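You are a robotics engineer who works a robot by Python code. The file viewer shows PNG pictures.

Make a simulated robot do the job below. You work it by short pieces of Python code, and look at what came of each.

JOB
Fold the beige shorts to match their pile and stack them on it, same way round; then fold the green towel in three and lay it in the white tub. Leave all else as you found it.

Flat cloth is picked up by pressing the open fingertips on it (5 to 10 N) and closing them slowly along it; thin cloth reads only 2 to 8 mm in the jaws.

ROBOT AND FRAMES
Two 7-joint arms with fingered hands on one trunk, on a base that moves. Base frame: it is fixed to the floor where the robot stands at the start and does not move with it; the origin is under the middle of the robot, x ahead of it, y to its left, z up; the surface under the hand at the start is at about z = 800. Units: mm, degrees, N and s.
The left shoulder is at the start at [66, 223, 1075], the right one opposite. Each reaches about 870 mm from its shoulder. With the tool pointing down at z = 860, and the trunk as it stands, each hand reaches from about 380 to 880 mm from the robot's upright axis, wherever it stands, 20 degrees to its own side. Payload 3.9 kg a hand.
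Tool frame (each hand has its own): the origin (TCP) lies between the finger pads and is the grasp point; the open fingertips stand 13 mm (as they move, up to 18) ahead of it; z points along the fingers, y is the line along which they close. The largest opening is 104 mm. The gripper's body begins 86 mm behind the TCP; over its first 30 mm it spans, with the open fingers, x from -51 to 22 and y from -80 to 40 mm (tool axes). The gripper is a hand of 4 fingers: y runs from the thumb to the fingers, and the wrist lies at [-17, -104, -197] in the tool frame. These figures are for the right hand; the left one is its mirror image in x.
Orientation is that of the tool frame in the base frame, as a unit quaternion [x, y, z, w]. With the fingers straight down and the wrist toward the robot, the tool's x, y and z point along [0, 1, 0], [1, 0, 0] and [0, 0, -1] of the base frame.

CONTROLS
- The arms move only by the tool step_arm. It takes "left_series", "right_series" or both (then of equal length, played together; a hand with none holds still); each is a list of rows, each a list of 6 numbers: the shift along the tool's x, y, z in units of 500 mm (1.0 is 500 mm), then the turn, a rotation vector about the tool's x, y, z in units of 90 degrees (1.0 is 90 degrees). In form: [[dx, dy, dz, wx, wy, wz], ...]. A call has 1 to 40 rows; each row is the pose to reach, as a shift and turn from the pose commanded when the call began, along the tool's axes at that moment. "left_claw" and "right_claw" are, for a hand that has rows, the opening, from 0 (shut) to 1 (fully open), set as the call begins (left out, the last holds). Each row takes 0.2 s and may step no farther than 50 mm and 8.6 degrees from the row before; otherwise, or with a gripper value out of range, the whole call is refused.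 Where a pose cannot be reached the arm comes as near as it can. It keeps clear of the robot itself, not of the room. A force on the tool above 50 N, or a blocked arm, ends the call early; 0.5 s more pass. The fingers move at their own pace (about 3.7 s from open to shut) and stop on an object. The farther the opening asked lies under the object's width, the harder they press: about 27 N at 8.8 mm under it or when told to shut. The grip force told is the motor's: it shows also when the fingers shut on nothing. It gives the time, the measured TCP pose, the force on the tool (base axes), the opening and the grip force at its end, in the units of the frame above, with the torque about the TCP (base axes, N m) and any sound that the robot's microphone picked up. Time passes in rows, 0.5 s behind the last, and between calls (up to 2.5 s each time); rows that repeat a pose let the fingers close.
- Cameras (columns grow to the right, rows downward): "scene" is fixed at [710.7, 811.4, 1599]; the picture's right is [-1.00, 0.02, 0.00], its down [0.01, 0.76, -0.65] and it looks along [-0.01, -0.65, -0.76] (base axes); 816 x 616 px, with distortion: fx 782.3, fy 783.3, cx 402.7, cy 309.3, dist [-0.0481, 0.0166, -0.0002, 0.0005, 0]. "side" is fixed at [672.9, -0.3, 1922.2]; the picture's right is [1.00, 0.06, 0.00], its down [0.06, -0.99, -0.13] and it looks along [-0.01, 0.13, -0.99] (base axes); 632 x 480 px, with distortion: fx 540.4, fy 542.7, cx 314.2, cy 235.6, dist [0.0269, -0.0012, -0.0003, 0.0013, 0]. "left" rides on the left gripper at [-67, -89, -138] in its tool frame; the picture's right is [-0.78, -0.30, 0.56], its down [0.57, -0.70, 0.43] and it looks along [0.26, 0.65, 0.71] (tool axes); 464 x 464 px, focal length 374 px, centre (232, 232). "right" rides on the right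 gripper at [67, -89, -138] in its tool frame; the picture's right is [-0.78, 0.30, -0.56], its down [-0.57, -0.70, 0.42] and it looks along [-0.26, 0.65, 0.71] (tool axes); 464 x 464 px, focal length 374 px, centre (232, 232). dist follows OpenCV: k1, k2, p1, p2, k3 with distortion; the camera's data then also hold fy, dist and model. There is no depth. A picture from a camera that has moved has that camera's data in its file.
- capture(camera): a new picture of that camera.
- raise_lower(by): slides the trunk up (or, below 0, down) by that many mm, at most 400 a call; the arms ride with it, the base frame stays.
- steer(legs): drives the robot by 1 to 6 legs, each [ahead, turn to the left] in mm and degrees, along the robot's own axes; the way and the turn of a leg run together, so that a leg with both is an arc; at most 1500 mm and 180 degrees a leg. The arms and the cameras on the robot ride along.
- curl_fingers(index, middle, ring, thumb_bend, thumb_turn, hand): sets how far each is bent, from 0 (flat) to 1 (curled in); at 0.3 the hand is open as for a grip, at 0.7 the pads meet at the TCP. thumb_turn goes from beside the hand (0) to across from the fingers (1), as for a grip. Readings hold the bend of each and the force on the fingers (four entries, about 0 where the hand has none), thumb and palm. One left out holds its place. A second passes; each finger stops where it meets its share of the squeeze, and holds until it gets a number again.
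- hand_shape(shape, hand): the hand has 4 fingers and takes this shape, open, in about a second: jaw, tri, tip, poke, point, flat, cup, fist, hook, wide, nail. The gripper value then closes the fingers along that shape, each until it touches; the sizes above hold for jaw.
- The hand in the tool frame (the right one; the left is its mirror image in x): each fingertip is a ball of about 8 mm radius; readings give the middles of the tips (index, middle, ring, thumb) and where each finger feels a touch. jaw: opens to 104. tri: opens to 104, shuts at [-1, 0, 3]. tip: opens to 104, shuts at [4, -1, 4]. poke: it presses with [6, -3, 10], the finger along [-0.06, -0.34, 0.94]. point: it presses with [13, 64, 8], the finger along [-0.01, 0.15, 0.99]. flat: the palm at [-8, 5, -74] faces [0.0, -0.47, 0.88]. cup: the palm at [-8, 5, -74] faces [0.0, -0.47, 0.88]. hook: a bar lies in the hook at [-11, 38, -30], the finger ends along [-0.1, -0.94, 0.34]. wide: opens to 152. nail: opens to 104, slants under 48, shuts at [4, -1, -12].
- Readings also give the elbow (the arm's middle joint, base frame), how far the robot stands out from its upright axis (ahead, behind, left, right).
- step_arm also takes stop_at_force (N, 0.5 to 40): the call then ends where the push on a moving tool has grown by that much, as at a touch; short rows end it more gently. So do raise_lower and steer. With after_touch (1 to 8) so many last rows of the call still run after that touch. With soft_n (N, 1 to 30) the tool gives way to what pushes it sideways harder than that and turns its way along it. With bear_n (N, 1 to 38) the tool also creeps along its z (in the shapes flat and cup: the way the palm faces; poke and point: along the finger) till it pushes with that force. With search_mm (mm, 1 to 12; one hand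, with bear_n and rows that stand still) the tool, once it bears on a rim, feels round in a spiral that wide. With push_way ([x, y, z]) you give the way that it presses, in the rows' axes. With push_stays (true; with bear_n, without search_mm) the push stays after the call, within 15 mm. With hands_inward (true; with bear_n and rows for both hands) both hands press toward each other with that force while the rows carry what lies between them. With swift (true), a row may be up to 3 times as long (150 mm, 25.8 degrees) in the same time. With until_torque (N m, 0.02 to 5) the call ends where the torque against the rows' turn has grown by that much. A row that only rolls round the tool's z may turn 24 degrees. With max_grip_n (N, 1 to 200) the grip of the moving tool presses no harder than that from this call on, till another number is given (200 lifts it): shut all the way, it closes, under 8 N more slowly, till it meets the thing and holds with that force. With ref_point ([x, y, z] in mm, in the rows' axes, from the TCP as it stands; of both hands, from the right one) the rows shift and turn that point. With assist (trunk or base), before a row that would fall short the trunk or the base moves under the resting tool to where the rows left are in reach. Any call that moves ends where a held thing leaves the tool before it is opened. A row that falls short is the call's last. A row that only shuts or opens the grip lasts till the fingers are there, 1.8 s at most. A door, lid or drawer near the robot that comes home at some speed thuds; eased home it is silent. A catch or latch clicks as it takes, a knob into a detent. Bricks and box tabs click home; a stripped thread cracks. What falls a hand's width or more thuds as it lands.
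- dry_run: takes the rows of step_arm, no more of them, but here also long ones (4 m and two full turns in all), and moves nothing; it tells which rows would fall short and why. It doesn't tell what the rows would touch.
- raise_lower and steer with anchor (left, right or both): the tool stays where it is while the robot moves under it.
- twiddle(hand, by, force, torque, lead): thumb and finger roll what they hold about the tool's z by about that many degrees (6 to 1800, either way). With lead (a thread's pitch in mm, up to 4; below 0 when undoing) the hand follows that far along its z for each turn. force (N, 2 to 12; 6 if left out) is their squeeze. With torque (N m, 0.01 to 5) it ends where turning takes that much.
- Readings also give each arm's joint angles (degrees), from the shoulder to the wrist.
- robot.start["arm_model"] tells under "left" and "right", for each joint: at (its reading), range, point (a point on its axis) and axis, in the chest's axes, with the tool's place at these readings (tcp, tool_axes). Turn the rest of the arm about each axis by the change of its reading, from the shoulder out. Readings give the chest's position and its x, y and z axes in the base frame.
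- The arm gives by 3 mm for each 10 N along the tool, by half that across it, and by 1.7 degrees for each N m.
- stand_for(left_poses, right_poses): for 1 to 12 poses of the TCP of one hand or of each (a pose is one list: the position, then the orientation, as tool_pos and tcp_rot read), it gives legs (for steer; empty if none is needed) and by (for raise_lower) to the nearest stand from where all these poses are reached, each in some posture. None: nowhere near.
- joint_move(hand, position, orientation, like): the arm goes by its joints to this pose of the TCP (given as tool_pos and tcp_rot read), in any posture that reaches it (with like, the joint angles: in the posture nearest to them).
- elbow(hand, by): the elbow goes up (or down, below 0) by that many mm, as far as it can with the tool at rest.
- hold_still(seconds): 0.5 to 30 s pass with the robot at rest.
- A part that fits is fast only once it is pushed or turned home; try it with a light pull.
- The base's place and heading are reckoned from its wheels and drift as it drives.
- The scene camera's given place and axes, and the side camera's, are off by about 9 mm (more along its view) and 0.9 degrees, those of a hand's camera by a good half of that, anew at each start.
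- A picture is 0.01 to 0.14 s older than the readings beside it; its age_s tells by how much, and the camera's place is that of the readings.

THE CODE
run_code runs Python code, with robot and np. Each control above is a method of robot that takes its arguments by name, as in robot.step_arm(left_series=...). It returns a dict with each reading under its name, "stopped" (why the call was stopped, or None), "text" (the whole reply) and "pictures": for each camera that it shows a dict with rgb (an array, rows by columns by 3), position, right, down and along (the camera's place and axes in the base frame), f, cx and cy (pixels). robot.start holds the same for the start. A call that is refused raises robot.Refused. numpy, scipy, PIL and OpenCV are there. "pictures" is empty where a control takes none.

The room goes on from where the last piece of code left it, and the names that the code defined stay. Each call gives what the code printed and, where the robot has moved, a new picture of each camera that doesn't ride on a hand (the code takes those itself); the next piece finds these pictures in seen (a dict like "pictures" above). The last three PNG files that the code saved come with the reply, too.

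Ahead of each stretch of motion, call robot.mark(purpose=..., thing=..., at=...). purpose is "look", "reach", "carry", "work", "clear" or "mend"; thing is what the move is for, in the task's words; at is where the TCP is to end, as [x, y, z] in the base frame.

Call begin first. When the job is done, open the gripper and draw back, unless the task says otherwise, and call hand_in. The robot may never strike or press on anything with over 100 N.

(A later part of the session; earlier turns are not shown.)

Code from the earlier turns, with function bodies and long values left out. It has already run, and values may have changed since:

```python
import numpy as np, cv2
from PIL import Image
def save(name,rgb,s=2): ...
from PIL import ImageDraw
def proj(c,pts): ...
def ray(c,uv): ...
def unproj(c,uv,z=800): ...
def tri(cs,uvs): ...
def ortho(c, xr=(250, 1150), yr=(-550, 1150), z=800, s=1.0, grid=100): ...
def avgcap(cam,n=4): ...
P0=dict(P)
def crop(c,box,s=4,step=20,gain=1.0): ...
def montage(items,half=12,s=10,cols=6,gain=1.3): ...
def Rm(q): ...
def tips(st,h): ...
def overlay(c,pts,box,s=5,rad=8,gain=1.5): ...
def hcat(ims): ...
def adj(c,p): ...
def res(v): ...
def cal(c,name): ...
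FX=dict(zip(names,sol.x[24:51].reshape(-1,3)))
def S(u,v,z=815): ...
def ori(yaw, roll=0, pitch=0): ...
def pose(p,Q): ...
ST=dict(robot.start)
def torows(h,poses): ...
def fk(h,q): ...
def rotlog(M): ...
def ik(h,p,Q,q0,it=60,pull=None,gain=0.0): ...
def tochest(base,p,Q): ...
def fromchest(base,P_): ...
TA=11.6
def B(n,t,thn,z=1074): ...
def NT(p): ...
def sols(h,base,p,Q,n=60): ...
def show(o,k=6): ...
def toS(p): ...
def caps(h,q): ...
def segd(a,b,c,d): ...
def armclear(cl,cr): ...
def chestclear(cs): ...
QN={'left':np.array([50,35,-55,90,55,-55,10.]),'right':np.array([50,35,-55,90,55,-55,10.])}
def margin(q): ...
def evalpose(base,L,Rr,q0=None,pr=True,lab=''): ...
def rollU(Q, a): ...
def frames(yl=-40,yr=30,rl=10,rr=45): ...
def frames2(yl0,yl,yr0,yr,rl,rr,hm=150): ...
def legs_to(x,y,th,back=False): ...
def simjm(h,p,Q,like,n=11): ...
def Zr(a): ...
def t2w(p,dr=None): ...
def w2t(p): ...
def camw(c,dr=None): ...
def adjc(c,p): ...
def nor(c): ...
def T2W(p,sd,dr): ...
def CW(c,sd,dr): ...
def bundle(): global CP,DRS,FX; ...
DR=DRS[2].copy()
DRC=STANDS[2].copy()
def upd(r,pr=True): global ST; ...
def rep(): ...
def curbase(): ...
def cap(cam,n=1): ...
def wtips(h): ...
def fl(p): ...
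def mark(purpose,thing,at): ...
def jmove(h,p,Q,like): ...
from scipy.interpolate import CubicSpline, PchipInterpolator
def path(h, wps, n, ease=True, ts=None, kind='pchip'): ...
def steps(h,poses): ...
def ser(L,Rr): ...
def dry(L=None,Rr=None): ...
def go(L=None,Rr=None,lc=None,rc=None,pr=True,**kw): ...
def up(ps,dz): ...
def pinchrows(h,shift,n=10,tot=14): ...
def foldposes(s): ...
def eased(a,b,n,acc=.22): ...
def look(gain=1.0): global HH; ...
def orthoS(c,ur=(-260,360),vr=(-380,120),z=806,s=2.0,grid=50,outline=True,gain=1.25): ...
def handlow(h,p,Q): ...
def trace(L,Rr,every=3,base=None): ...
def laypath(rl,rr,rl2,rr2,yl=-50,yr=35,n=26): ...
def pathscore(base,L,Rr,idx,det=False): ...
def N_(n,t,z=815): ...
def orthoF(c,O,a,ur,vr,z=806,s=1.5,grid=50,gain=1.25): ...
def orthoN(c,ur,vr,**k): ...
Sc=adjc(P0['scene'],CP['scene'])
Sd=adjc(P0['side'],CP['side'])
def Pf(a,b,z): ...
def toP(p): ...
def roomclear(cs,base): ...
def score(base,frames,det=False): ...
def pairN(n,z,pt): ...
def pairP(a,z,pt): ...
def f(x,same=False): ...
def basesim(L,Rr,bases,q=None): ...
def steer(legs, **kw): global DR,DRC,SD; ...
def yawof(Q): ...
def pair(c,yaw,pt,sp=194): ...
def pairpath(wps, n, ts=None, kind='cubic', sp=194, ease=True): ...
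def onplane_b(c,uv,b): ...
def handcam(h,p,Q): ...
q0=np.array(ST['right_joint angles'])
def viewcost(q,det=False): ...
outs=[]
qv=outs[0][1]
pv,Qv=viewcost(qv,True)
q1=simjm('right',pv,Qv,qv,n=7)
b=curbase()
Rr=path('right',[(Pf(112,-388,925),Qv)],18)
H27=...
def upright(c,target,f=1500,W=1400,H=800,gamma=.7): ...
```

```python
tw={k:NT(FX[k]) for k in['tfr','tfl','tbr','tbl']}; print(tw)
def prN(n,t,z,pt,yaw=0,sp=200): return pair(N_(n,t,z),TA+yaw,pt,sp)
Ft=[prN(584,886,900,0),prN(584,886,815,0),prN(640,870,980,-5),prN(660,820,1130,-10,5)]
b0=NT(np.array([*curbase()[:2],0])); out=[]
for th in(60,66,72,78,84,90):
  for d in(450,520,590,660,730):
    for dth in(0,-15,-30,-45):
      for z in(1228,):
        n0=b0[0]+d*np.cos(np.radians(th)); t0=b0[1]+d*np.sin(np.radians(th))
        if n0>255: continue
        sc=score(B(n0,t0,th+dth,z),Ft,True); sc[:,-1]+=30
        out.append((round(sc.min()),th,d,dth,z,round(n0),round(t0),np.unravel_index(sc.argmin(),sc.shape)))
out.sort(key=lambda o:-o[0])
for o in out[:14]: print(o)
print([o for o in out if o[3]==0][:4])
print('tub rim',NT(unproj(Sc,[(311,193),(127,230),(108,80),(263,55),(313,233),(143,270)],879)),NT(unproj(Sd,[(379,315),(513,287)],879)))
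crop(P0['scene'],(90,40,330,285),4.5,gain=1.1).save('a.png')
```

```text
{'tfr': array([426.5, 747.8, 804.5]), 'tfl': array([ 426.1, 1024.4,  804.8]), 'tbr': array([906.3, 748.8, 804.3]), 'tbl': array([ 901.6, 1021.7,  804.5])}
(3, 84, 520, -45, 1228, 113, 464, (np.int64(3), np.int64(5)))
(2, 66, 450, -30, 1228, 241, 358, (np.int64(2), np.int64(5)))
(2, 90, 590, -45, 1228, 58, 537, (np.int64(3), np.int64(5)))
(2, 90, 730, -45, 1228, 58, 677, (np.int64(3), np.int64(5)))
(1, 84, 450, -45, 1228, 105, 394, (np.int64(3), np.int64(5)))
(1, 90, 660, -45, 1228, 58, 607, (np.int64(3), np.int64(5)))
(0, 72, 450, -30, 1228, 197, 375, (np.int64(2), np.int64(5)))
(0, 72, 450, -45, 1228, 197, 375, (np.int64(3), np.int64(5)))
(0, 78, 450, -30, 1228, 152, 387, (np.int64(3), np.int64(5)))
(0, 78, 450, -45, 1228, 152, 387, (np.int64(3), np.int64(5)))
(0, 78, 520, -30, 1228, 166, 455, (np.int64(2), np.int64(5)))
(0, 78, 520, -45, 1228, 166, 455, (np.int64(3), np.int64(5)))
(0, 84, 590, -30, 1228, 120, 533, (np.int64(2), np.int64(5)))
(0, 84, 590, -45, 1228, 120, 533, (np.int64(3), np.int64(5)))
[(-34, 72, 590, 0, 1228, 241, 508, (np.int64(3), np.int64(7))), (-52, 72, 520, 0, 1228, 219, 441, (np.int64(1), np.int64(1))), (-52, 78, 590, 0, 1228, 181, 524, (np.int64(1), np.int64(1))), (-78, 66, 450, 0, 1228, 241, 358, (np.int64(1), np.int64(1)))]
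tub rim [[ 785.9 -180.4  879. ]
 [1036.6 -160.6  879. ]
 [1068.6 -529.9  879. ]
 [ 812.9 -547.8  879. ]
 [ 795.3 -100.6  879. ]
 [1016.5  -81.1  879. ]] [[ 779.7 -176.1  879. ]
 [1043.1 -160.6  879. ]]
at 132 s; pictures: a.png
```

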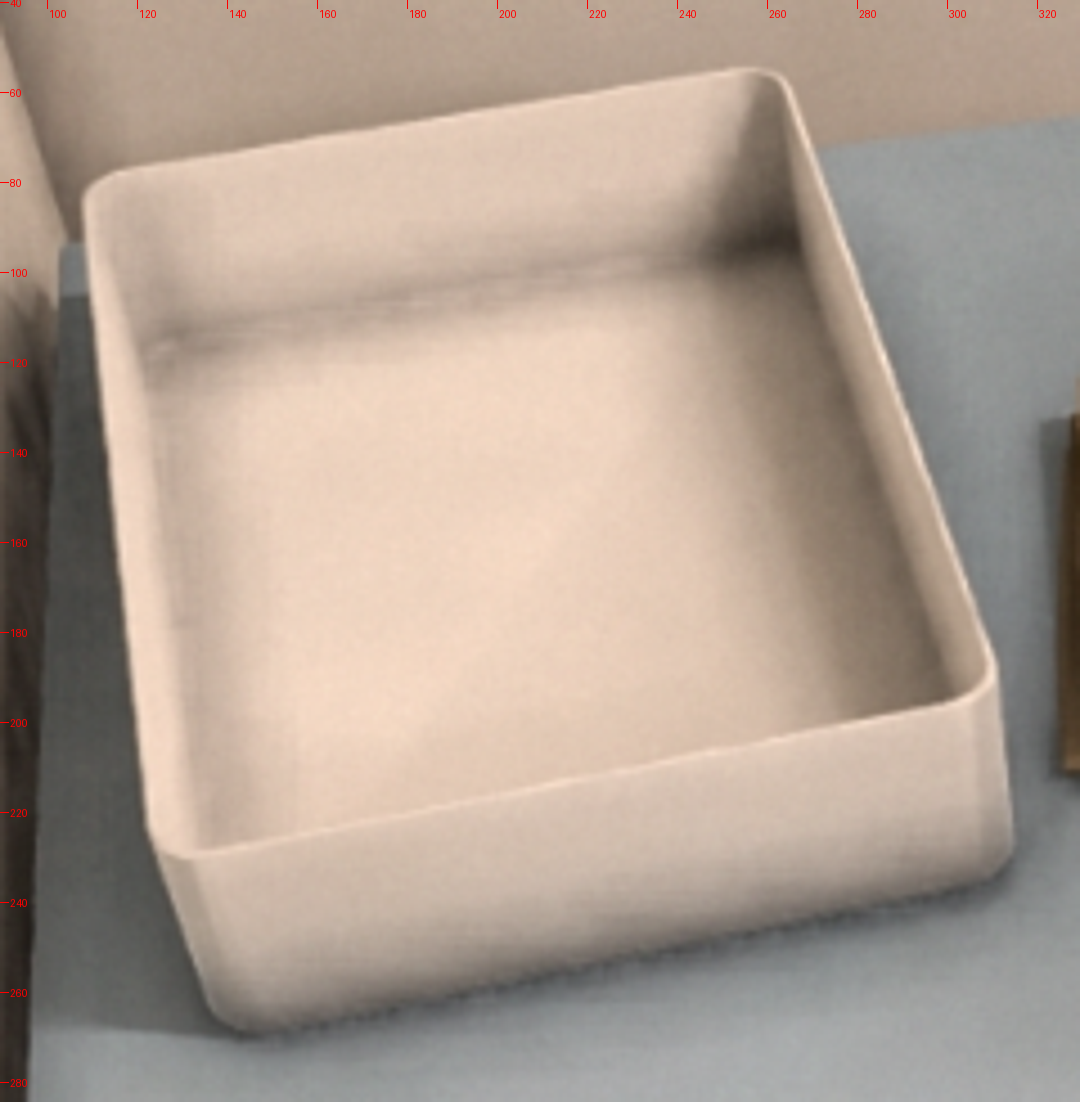

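```python
import time
print(QN); rep(); print(DR,DRC)
for h in ['left']:
    print([ (j['at'],j['range']) for j in robot.start['arm_model'][h]['joints']] if 'joints' in robot.start['arm_model'][h] else robot.start['arm_model'][h])
C=look(1.0)
```

```text
{'left': array([ 50.,  35., -55.,  90.,  55., -55.,  10.]), 'right': array([ 50.,  35., -55.,  90.,  55., -55.,  10.])}
t 131.8 stopped None base NT [  58.3  -53.4 1228.1] thn -2.9
  left [ 505.  -109.8  915.1] S [-255.4 -456.9  915.1] NT [ 472.6 -209.1] F [0.0, 0.9, 0.5] w 47.4 g 0.2 ff [0.1, 0.1, 0.0, 0.1, 0.1, 0.1]
     q [43.1, 12.9, -97.2, 101.1, -38.0, -99.3, 102.2] elbow NT [ 347.  168. 1016.]
  right [ 656.6 -460.6  925.3] S [-216.4 -837.   925.3] NT [ 550.6 -583.2] F [-0.8, 0.1, -0.6] w 47.6 g 0.1 ff [0.0, 0.0, 0.0, 0.0, 0.0, 0.1]
     q [-24.0, 45.4, 13.9, 91.4, -60.4, 32.8, -1.7] elbow NT [  22. -482. 1042.]
  extra {"right joints allow a turn about the tool's z of": [130.0, -110.0]}
[-0.2 -0.9 -0.2] [ 71.1 -39.6   0. ]
{'at': [-9.82, 45.55, 46.76, 138.73, 66.49, -105.29, 10.5], 'range': [[-66.0, 170.0], [-23.0, 147.0], [-147.0, 147.0], [2.0, 144.0], [-164.0, 164.0], [-115.0, 115.0], [-172.0, 172.0]], 'point': [[69.9, 153.4, 0.1], [66.3, 222.8, 0.4], [53.3, 284.4, -59.3], [44.9, 444.4, -186.5], [123.4, 451.7, -105.5], [271.1, 472.0, 82.4], [304.2, 471.5, 38.5]], 'axis': [[0.0, -0.9553, -0.2957], [0.9854, 0.0504, -0.1628], [0.15, -0.7102, 0.6878], [0.6623, -0.4443, -0.6032], [-0.5969, 0.1736, -0.7833], [-0.151, -0.9832, -0.1029], [-0.6027, 0.0091, 0.7979]], 'slides': [False, False, False, False, False, False, False], 'tcp': [375.6, 453.2, -113.9], 'tool_axes': [[0.0056, 1.0, -0.0071], [1.0, -0.0056, 0.0011], [0.0011, -0.0071, -1.0]]}
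at 132 s; pictures: a.png
```

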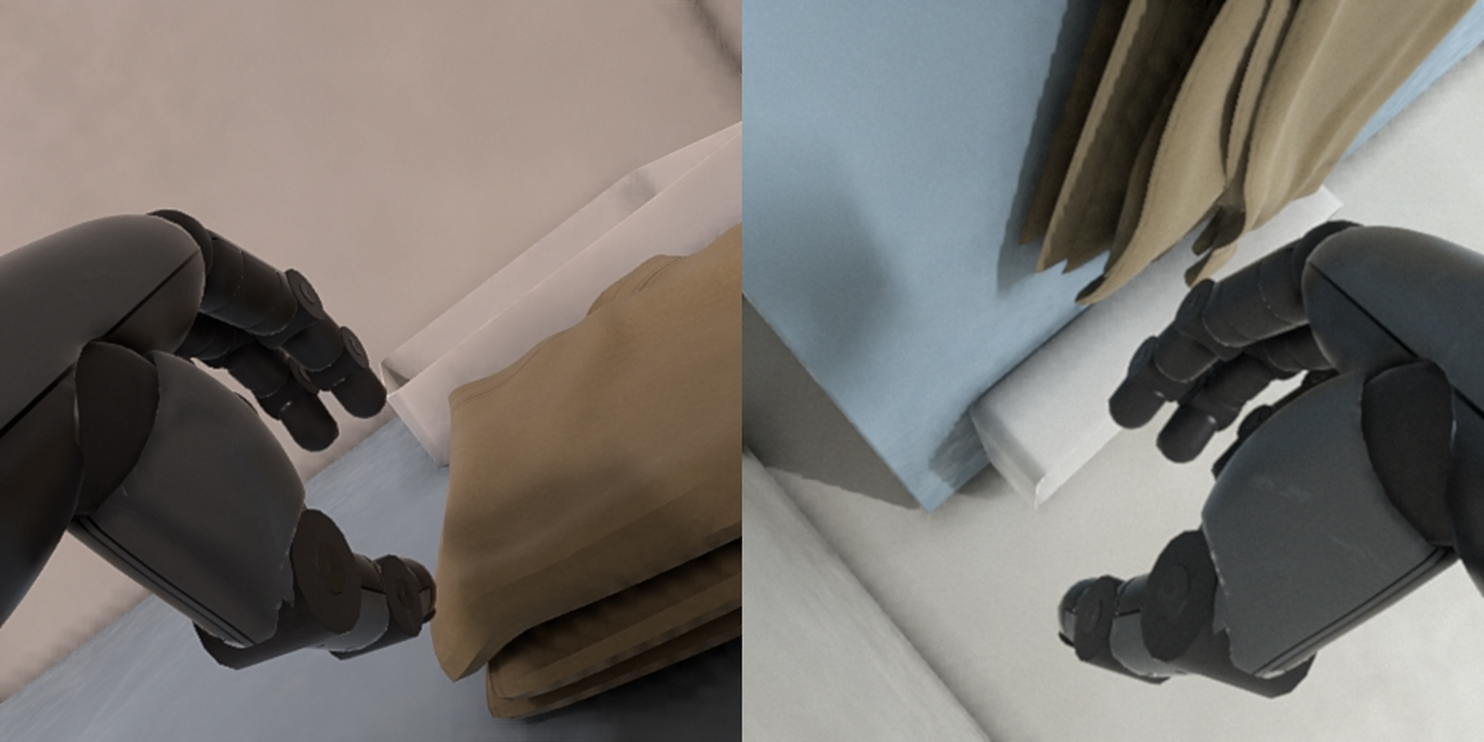

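```python
a=Image.fromarray(np.asarray(HH['scene']['rgb']).astype(np.uint8)); b=Image.fromarray(np.asarray(HH['side']['rgb']).astype(np.uint8))
a.resize((1428,1078),Image.BICUBIC).save('a.png'); b.resize((1264,960),Image.BICUBIC).save('b.png')
im=np.hstack([robot.start['pictures']['left']['rgb'],robot.start['pictures']['right']['rgb']]); Image.fromarray(im.astype(np.uint8)).resize((1484,742)).save('c.png')
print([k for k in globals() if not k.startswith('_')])
```

```text
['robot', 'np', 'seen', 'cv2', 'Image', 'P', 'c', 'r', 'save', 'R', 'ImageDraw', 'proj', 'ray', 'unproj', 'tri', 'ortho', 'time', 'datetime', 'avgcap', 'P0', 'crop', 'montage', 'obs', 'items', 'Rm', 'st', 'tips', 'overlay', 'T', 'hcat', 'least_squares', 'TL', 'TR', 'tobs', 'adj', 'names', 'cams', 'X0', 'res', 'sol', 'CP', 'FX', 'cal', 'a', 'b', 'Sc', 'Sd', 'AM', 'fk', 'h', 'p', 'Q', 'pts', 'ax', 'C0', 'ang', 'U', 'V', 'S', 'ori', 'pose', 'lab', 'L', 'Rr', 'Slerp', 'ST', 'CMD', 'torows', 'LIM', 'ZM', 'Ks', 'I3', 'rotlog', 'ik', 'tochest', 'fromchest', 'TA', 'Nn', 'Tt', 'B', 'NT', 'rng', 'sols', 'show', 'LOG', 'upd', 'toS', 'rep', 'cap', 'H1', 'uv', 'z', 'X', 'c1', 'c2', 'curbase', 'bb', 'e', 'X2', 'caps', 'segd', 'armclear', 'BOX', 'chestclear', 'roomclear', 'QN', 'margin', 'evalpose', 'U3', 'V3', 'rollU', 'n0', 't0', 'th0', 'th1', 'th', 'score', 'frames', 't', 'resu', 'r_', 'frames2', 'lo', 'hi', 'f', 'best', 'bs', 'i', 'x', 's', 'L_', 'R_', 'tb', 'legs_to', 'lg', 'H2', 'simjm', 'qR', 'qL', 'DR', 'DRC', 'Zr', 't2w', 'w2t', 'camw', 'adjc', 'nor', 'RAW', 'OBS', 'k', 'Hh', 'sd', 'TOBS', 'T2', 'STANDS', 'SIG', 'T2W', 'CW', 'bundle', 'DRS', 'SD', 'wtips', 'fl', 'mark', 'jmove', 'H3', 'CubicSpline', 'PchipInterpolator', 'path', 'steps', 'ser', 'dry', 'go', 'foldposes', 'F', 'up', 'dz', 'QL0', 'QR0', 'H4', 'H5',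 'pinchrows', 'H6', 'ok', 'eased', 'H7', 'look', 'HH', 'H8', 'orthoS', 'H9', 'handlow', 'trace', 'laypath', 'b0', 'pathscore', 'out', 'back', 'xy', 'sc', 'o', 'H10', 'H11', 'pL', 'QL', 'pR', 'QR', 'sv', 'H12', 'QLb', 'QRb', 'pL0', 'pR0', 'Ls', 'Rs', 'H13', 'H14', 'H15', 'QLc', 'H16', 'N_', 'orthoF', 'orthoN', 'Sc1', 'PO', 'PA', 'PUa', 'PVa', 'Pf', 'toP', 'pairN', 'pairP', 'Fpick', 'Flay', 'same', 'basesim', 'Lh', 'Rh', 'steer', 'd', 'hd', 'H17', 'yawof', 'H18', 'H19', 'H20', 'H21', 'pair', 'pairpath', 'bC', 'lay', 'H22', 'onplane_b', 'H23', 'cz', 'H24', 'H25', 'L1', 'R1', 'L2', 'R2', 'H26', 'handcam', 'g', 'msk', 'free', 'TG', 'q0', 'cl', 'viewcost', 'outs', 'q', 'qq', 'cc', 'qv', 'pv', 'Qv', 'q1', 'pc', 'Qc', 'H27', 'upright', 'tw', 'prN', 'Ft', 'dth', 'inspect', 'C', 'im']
at 132 s; pictures: a.png, b.png, c.png
```

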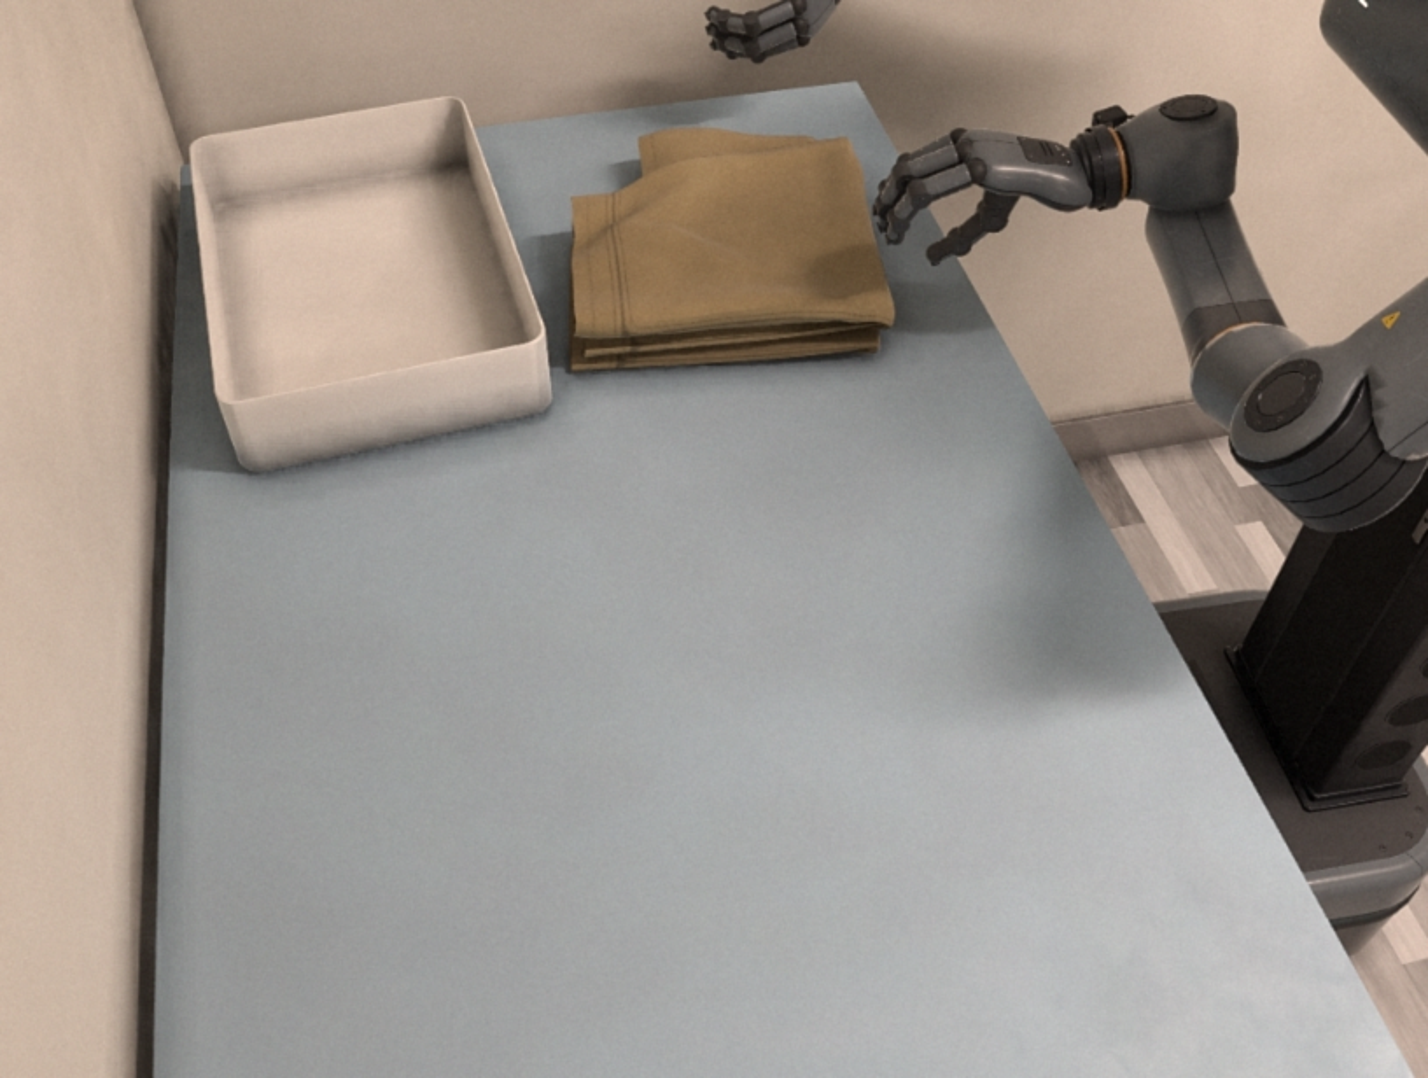

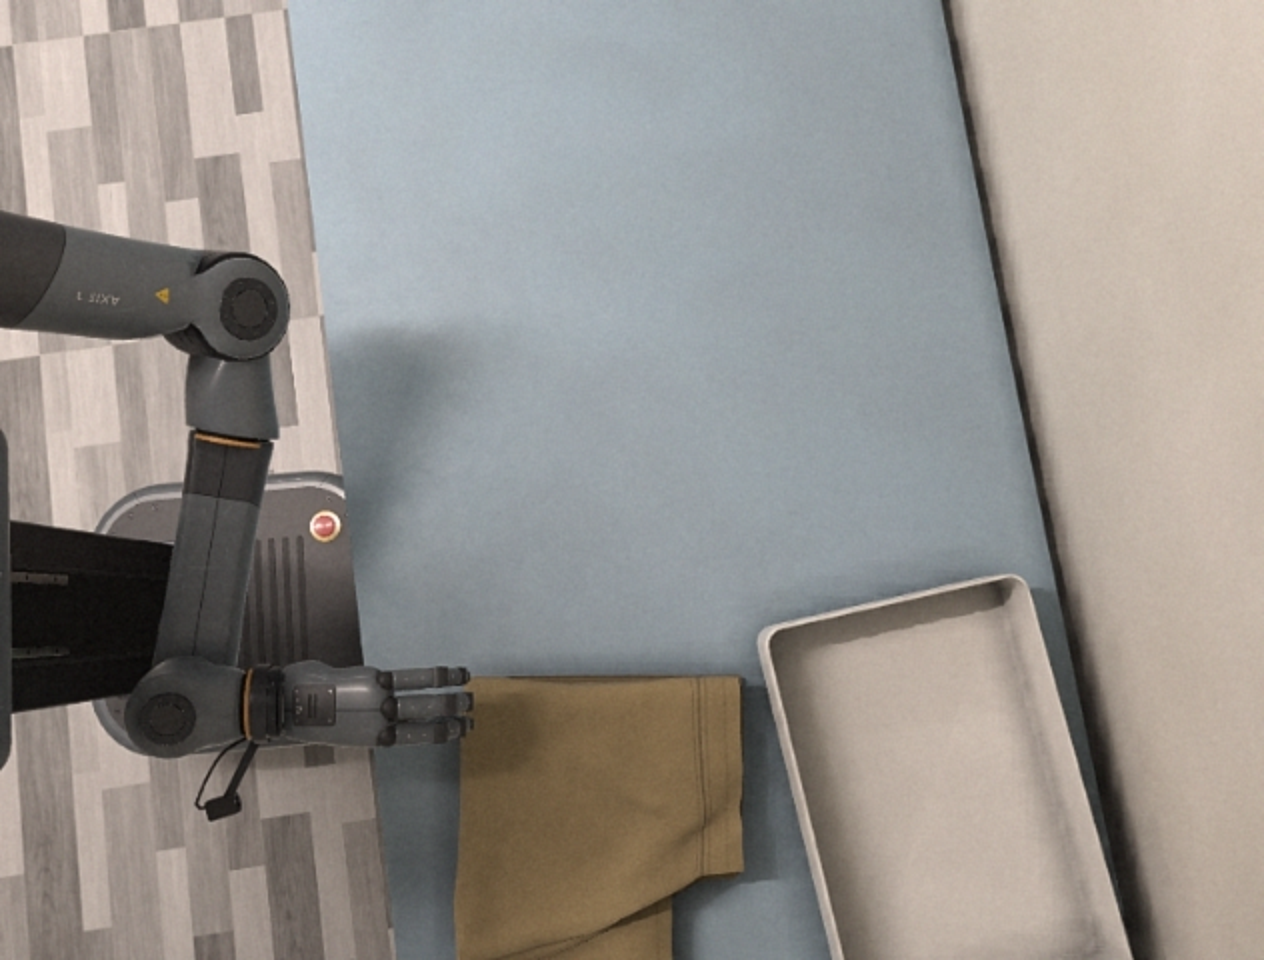

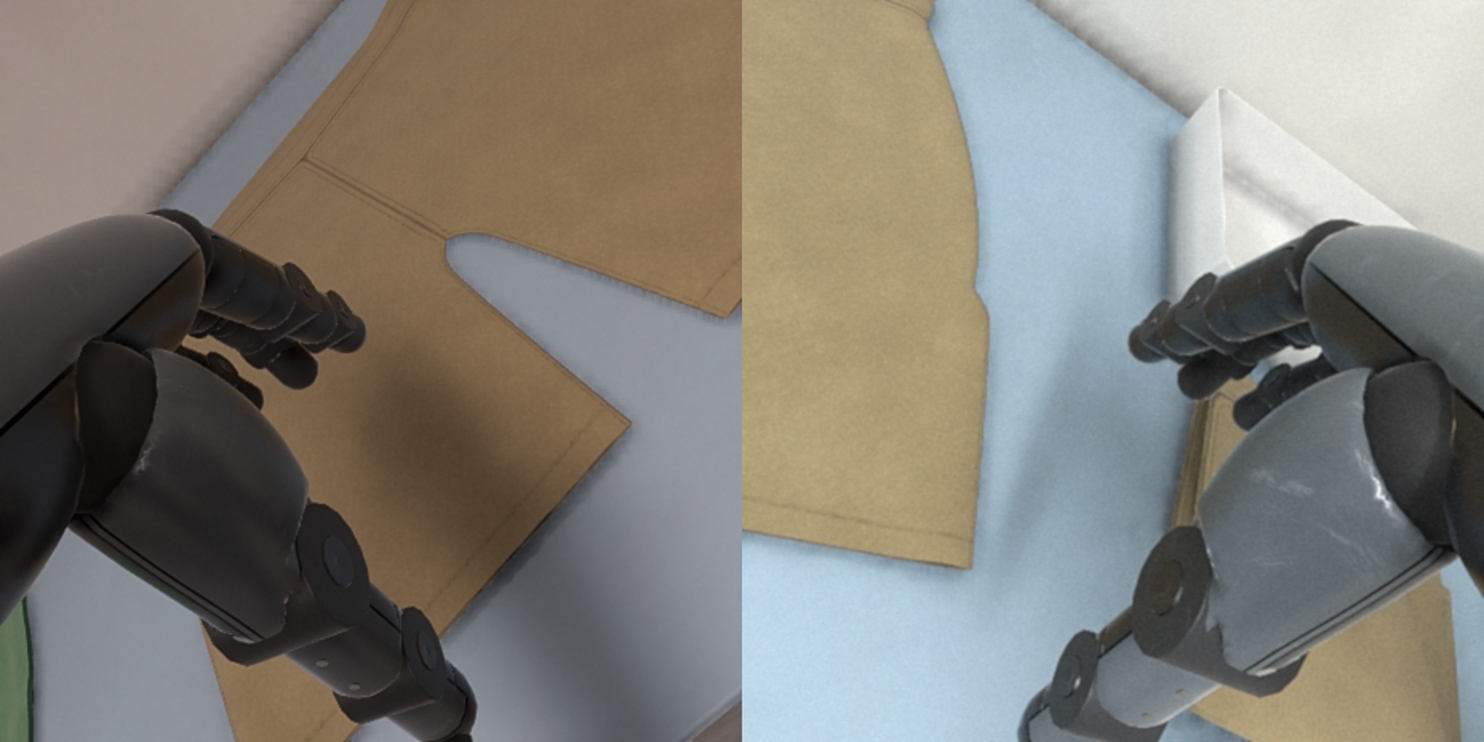

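```python
print({k:v for k,v in ST.items() if k not in('text',) and not k.startswith('left') and not k.startswith('right')})
print(ST['text'][:1500])
ims=[]
for nm in ['H%d'%i for i in range(1,28)]:
    H=globals()[nm]
    if isinstance(H,dict):
        for k,c in H.items():
            if isinstance(c,dict) and 'rgb' in c:
                x=np.asarray(c['rgb']).astype(float); g=((x[...,1]>x[...,0]*1.12)&(x[...,1]>x[...,2]*1.12)).mean()
                if g>0.02: print(nm,k,round(g,3)); ims.append((g,nm,k))
ims.sort(reverse=True)
im=np.hstack([np.asarray(globals()[nm][k]['rgb'])[:464,:464] for g,nm,k in ims[:3]]); save('a.png',np.clip(im*1.3,0,255),1.3)
try:
    import numba; print('numba')
except Exception as e: print(e)
import os; print(os.cpu_count())
```

```text
{'stopped': None, 'clock': 131.8, 'trunk travel left (down, up)': [-681.0, 259.0], 'robot x, y, heading': [70.1, -38.2, 8.6], 'stands out': [540.0, 240.0, 300.0, 590.0], 'chest position': [68.1, -39.7, 1228.1], 'chest axes': [[0.988, 0.1544, 0.0], [-0.1544, 0.988, 0.0001], [0.0, -0.0001, 1.0]]}
clock: 131.8
left_tool_pos: [505.5, -107.5, 915.1]
left_tcp_rot: [0.634, 0.685, 0.264, 0.241]
left_ft_force: [0.0, 0.9, 0.5]
left_torque: [-0.04, 0.07, -0.14]
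left_grip_width: 47.4
left_grasp_force: 0.2
left_shape: jaw
left_bend: [0.52, 0.52, 0.52, 0.52, 1.0]
left_finger forces: [0.1, 0.1, 0.0, 0.1, 0.1, 0.1]
left_fingertips: [[-9.8, 31.1, 4.4], [10.6, 31.0, 2.9], [32.0, 31.4, 0.2], [-0.1, -32.4, 3.3]]
left_joint angles: [43.1, 12.9, -97.2, 101.1, -38.0, -99.3, 102.2]
left_elbow: [305.0, 235.9, 1015.9]
right_tool_pos: [658.2, -457.8, 925.3]
right_tcp_rot: [-0.075, 0.758, -0.184, 0.622]
right_ft_force: [-0.8, 0.1, -0.6]
right_torque: [-0.02, -0.17, 0.02]
right_grip_width: 47.6
right_grasp_force: 0.1
right_shape: jaw
right_bend: [0.52, 0.52, 0.52, 0.52, 1.0]
right_finger forces: [0.0, 0.0, 0.0, 0.0, 0.0, 0.1]
right_fingertips: [[9.8, 31.1, 4.4], [-11.0, 32.7, 4.4], [-32.6, 31.2, -0.1], [0.2, -32.5, 3.0]]
right_joint angles: [-24.0, 45.4, 13.9, 91.4, -60.4, 32.8, -1.7]
right_elbow: [120.0, -467.2, 1042.0]
right joints allow a turn about the tool's z of: [130.0, -110.0]
trunk travel left (down, up): [-681.0, 259.0]
robot x, y, heading: [70.1, -38.2, 8.6]
stands out: [540.0, 240.0, 300.0, 590.0]
chest position: [68.1, -39.7, 1228.1]
chest axes: [[0.988, 0.1544, 0.0], [-0.1544, 0.988, 0.0001], [0.0, -0.0001, 1.0]]
H1 left 0.02
H1 right 0.064
H2 left 0.065
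H2 right 0.129
No module named 'numba'
2
at 132 s; pictures: a.png
```

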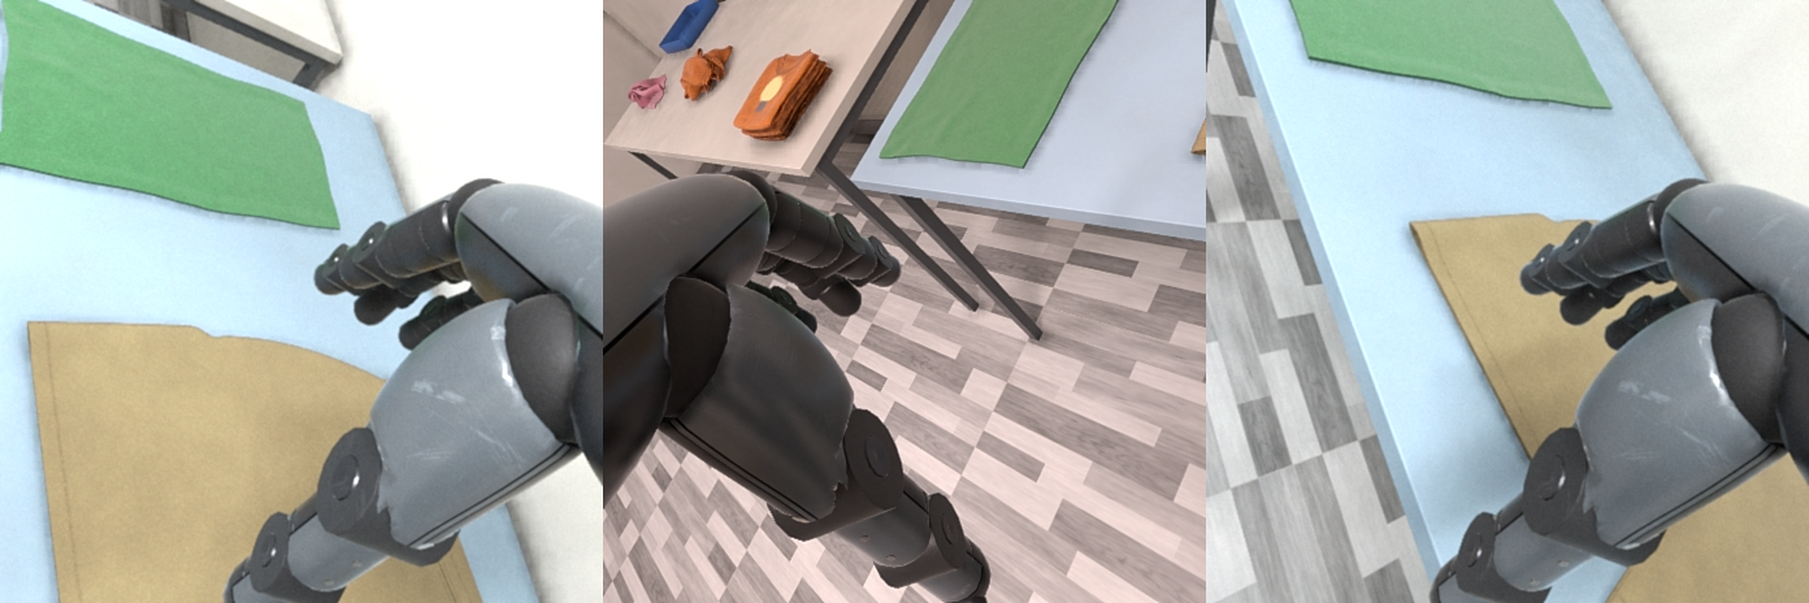

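```python
def sim2d(traj,T,Lb,mu=0.5,muc=0.8,La=128,Lc=292,ds=8.,dt=0.001,short_near=True,snaps=8,th=3.5,walls=(802,1050)):
    # traj(t)->(n,z,pitch); floor z=0; variants along axis 0
    Lb=np.atleast_1d(Lb).astype(float); V=len(Lb); mu=np.broadcast_to(mu,V)[:,None]
    na=int(round(La/ds)); nc=int(round(Lc/ds)); da=La/na; dc=Lc/nc
    N=na+2+nc+2
    def clamp(t):
        n,z,p=traj(t); p=np.radians(p); d=np.array([-np.sin(p),-np.cos(p)]); y=np.array([np.cos(p),-np.sin(p)]); c=np.array([n,z]); s=-1 if short_near else 1
        return np.array([c+s*y*th*.55-d*da,c+s*y*th*.55,c-s*y*th*.55-d*dc,c-s*y*th*.55])
    ci=[0,1,na+2,na+3]; c0=clamp(0); X=np.zeros((N,2)); X[ci]=c0
    X[2:na+2]=c0[1]+np.arange(1,na+1)[:,None]*[0,-da]; X[na+4:]=c0[3]+np.arange(1,nc+1)[:,None]*[0,-dc]
    X=np.repeat(X[None],V,0); Vv=np.zeros_like(X); w=np.ones(N); w[ci]=0
    seg=np.array([i for i in range(N-1) if i!=na+1]); rest=np.where(seg<=na,da,dc)
    tri_=np.array([i for i in range(1,N-1) if i not in(na+1,na+2)])
    kb=(9810*Lb**3/ds**4)[:,None,None]
    I,J=np.meshgrid(np.arange(N),np.arange(len(seg)),indexing='ij'); same=((I<=na+1)==(seg[J]<=na)); okp=~(same&(np.abs(I-seg[J]-.5)<2))&(w[I]>0)
    out=[]; ns=int(T/dt); sn=set(np.round(np.linspace(0,ns-1,snaps)).astype(int))
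    for k in range(ns):
        a=np.zeros_like(X); a[...,1]=-9810
        e0=X[:,tri_]-X[:,tri_-1]; e1=X[:,tri_+1]-X[:,tri_]
        ang=np.arctan2(e0[...,0]*e1[...,1]-e0[...,1]*e1[...,0],(e0*e1).sum(-1))[...,None]
        n0=e0[...,::-1]*[-1,1]; n1=e1[...,::-1]*[-1,1]; f0=-kb*ang*n0; f1=-kb*ang*n1
        a[:,tri_-1]+=f0; a[:,tri_+1]+=f1; a[:,tri_]-=f0+f1
        Vv=(Vv+a*dt)*(1-8*dt); Y=X+Vv*dt; Y[:,ci]=clamp((k+1)*dt)
        if k%10==0:
            M=(Y[:,seg]+Y[:,seg+1])/2; D=np.linalg.norm(Y[:,:,None]-M[:,None],axis=-1); pv,pi,pj=np.nonzero((D<ds*.5+th+3)&okp); pj=seg[pj]
        for it in range(3):
            for par in(0,1):
                s=seg[par::2] if False else seg[seg%2==par]; r=rest[seg%2==par]
                d=Y[:,s+1]-Y[:,s]; l=np.linalg.norm(d,axis=-1,keepdims=True); ww=(w[s]+w[s+1]+1e-9)[:,None]; c=d*(1-r[:,None]/l)/ww
                Y[:,s]+=c*w[s][:,None]; Y[:,s+1]-=c*w[s+1][:,None]
            if it==1:
                if len(pv):
                    A=Y[pv,pj]; Bv=Y[pv,pj+1]; e=Bv-A; u=np.clip(((Y[pv,pi]-A)*e).sum(-1)/(e*e).sum(-1),0,1)[:,None]; d=Y[pv,pi]-A-u*e; l=np.linalg.norm(d,axis=-1,keepdims=True)+1e-9; pen=np.clip(th-l,0,None); nn=d/l
                    rel=(Y[pv,pi]-X[pv,pi])-(1-u)*(A-X[pv,pj])-u*(Bv-X[pv,pj+1]); rt=rel-(rel*nn).sum(-1,keepdims=True)*nn; lt=np.linalg.norm(rt,axis=-1,keepdims=True)+1e-12
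                    c=(nn*pen-rt*np.minimum(1,muc*pen/lt))*.25
                    np.add.at(Y,(pv,pi),c*w[pi][:,None]); np.add.at(Y,(pv,pj),-c*(1-u)*w[pj][:,None]); np.add.at(Y,(pv,pj+1),-c*u*w[pj+1][:,None])
        pen=np.clip(th/2-Y[...,1],0,None)*w; Y[...,1]+=pen; dx=Y[...,0]-X[...,0]; Y[...,0]-=np.clip(dx,-mu*pen,mu*pen)
        if walls: 
            m=(Y[...,1]<76); Y[...,0]=np.where(m,np.clip(Y[...,0],walls[0],walls[1]),Y[...,0])
        Vv=(Y-X)/dt; X=Y
        if k in sn: out.append(X.copy())
    return np.array(out),na+2
def draw2d(out,k,fn='a.png',s=0.8,xr=(790,1065),zr=(-5,310)):
    S_,V=out.shape[:2]; w=int((xr[1]-xr[0])*s); h=int((zr[1]-zr[0])*s); im=Image.new('RGB',(w*S_,h*V),'white'); d=ImageDraw.Draw(im)
    for i in range(S_):
        for v in range(V):
            f=lambda P:[(i*w+(x-xr[0])*s,v*h+(zr[1]-z)*s) for x,z in P]
            d.line(f([(802,76),(802,0),(1050,0),(1050,76)]),fill='gray'); d.line(f(out[i,v,:k]),fill='red',width=2); d.line(f(out[i,v,k:]),fill='green',width=2)
    im.save(fn)
def mk(wp,dur):
    wp=np.array(wp,float); t=np.r_[0,np.cumsum(dur)]; f=PchipInterpolator(t,wp); return (lambda x:f(min(x,t[-1]))),t[-1]
t0=time.time()
tr,T=mk([(850,315,0),(850,312,0),(880,275,0),(950,210,-5),(1012,152,-10),(985,135,-15),(950,85,-15),(905,32,-8)],[.3,.4,.7,.7,.5,.6,.8])
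out,k=sim2d(tr,T+.3,[12,20,30,40],snaps=9,dt=.0008); draw2d(out,k); print(time.time()-t0)
for v in range(4): X=out[-1,v]; print('C end %.0f fold %.0f A end %.0f top %.0f'%(X[-1,0],X[k:,0].max(),X[k-1,0],X[X[:,0]>950,1].max()))
```

```text
3.2273926734924316
C end 852 fold 1016 A end 992 top 13
C end 834 fold 1003 A end 963 top 25
C end 839 fold 1005 A end 948 top 34
C end 838 fold 1005 A end 935 top 40
at 132 s; pictures: a.png
```

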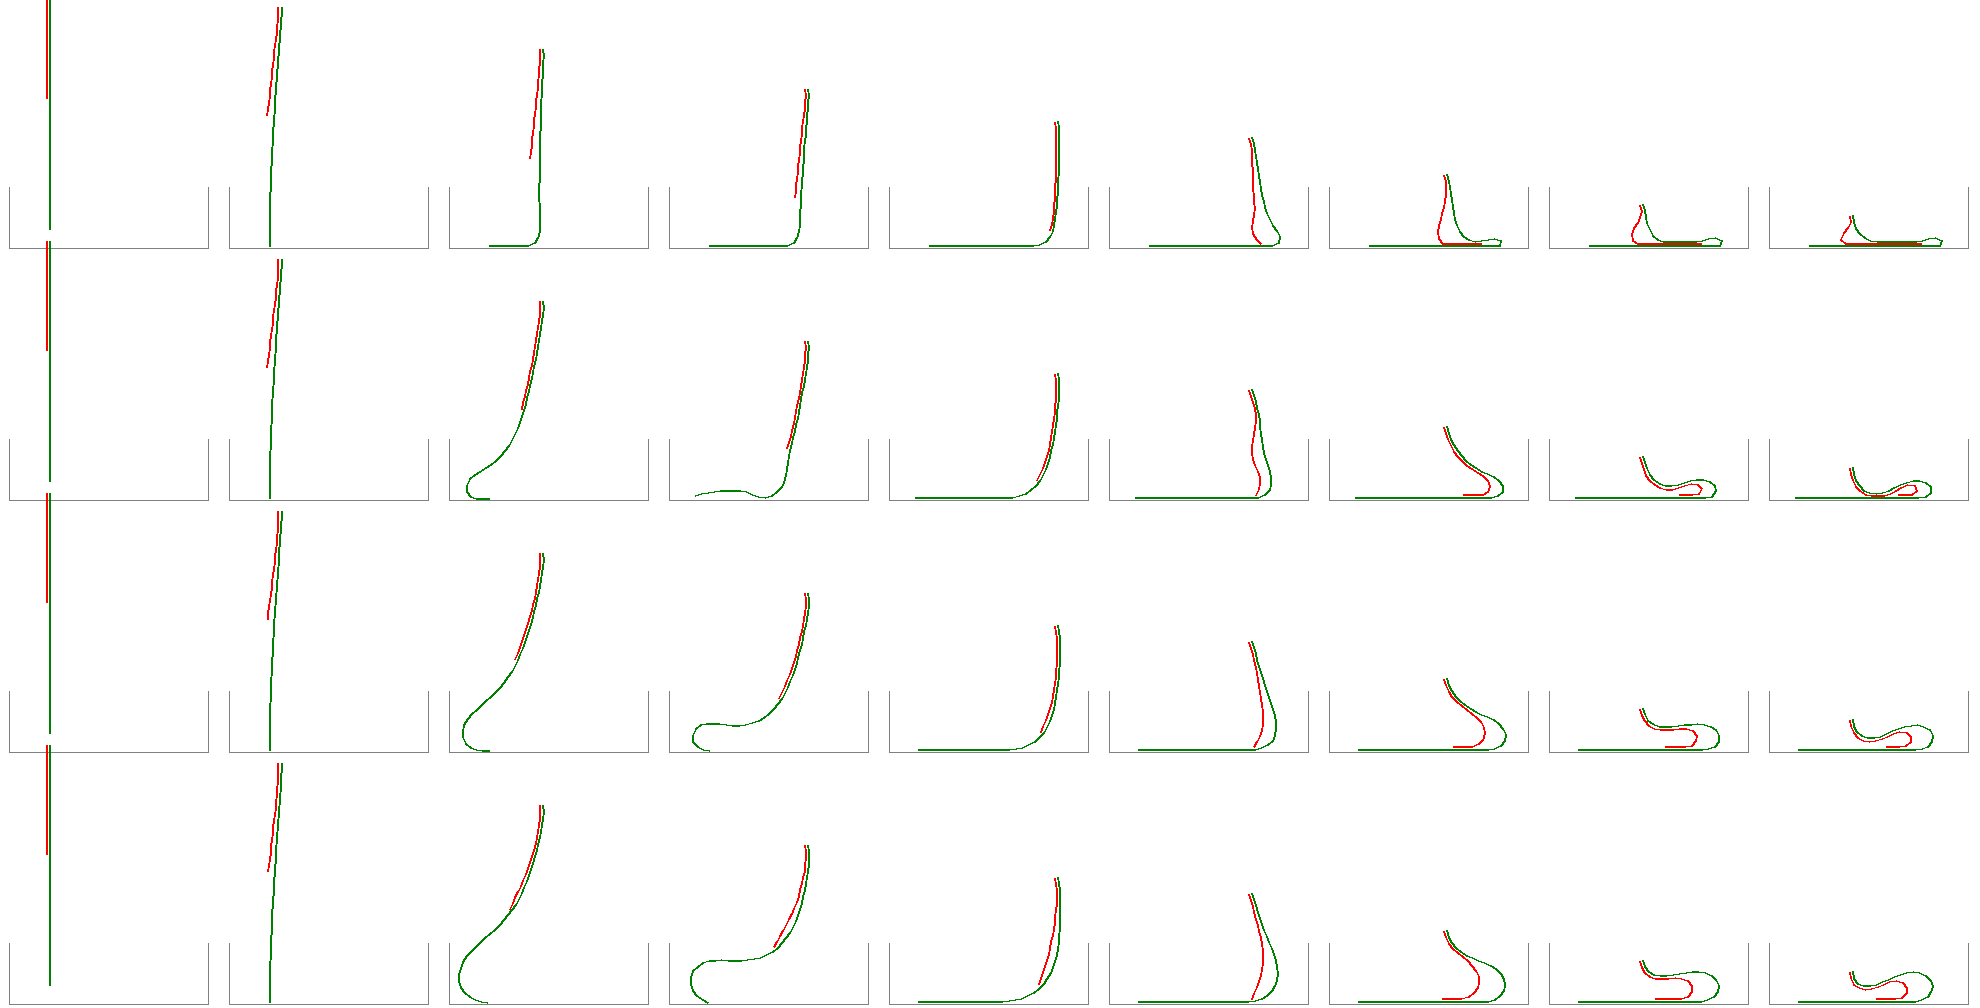

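```python
def res(out,k):
    for v in range(out.shape[1]): X=out[-1,v]; print(' long end %.0f fold %.0f short end %.0f (max %.0f) top %.0f'%(X[-1,0],X[k:,0].max(),X[k-1,0],X[:k,0].max(),X[X[:,0]>950,1].max()))
ph1=[(845,305,0),(848,293,0),(895,280,0),(955,235,0),(1005,170,-5)]; d1=[.6,.7,.7,.7]
tr,T=mk(ph1+[(1015,140,-10),(985,130,-15),(945,112,-15),(915,75,-15),(900,32,-8)],d1+[.5,.6,.5,.5,.6])
out,k=sim2d(tr,T+.3,[12,20,30,40],snaps=10,dt=.0008); draw2d(out,k,s=.7); res(out,k)
tr,T=mk(ph1+[(1008,155,-5),(975,140,-15),(940,112,-15),(915,75,-15),(900,32,-8)],d1+[.4,.6,.5,.5,.6])
out,k=sim2d(tr,T+.3,[12,20,30,40],snaps=10,dt=.0008,short_near=False); draw2d(out,k,'b.png',s=.7); res(out,k)
```

```text
long end 849 fold 1002 short end 985 (max 985) top 13
 long end 847 fold 1007 short end 960 (max 982) top 25
 long end 847 fold 1008 short end 937 (max 972) top 35
 long end 847 fold 1007 short end 920 (max 964) top 42
 long end 845 fold 991 short end 990 (max 990) top 13
 long end 843 fold 1002 short end 1017 (max 1017) top 18
 long end 843 fold 1003 short end 1016 (max 1016) top 27
 long end 843 fold 1002 short end 1013 (max 1013) top 38
at 132 s; pictures: a.png, b.png
```

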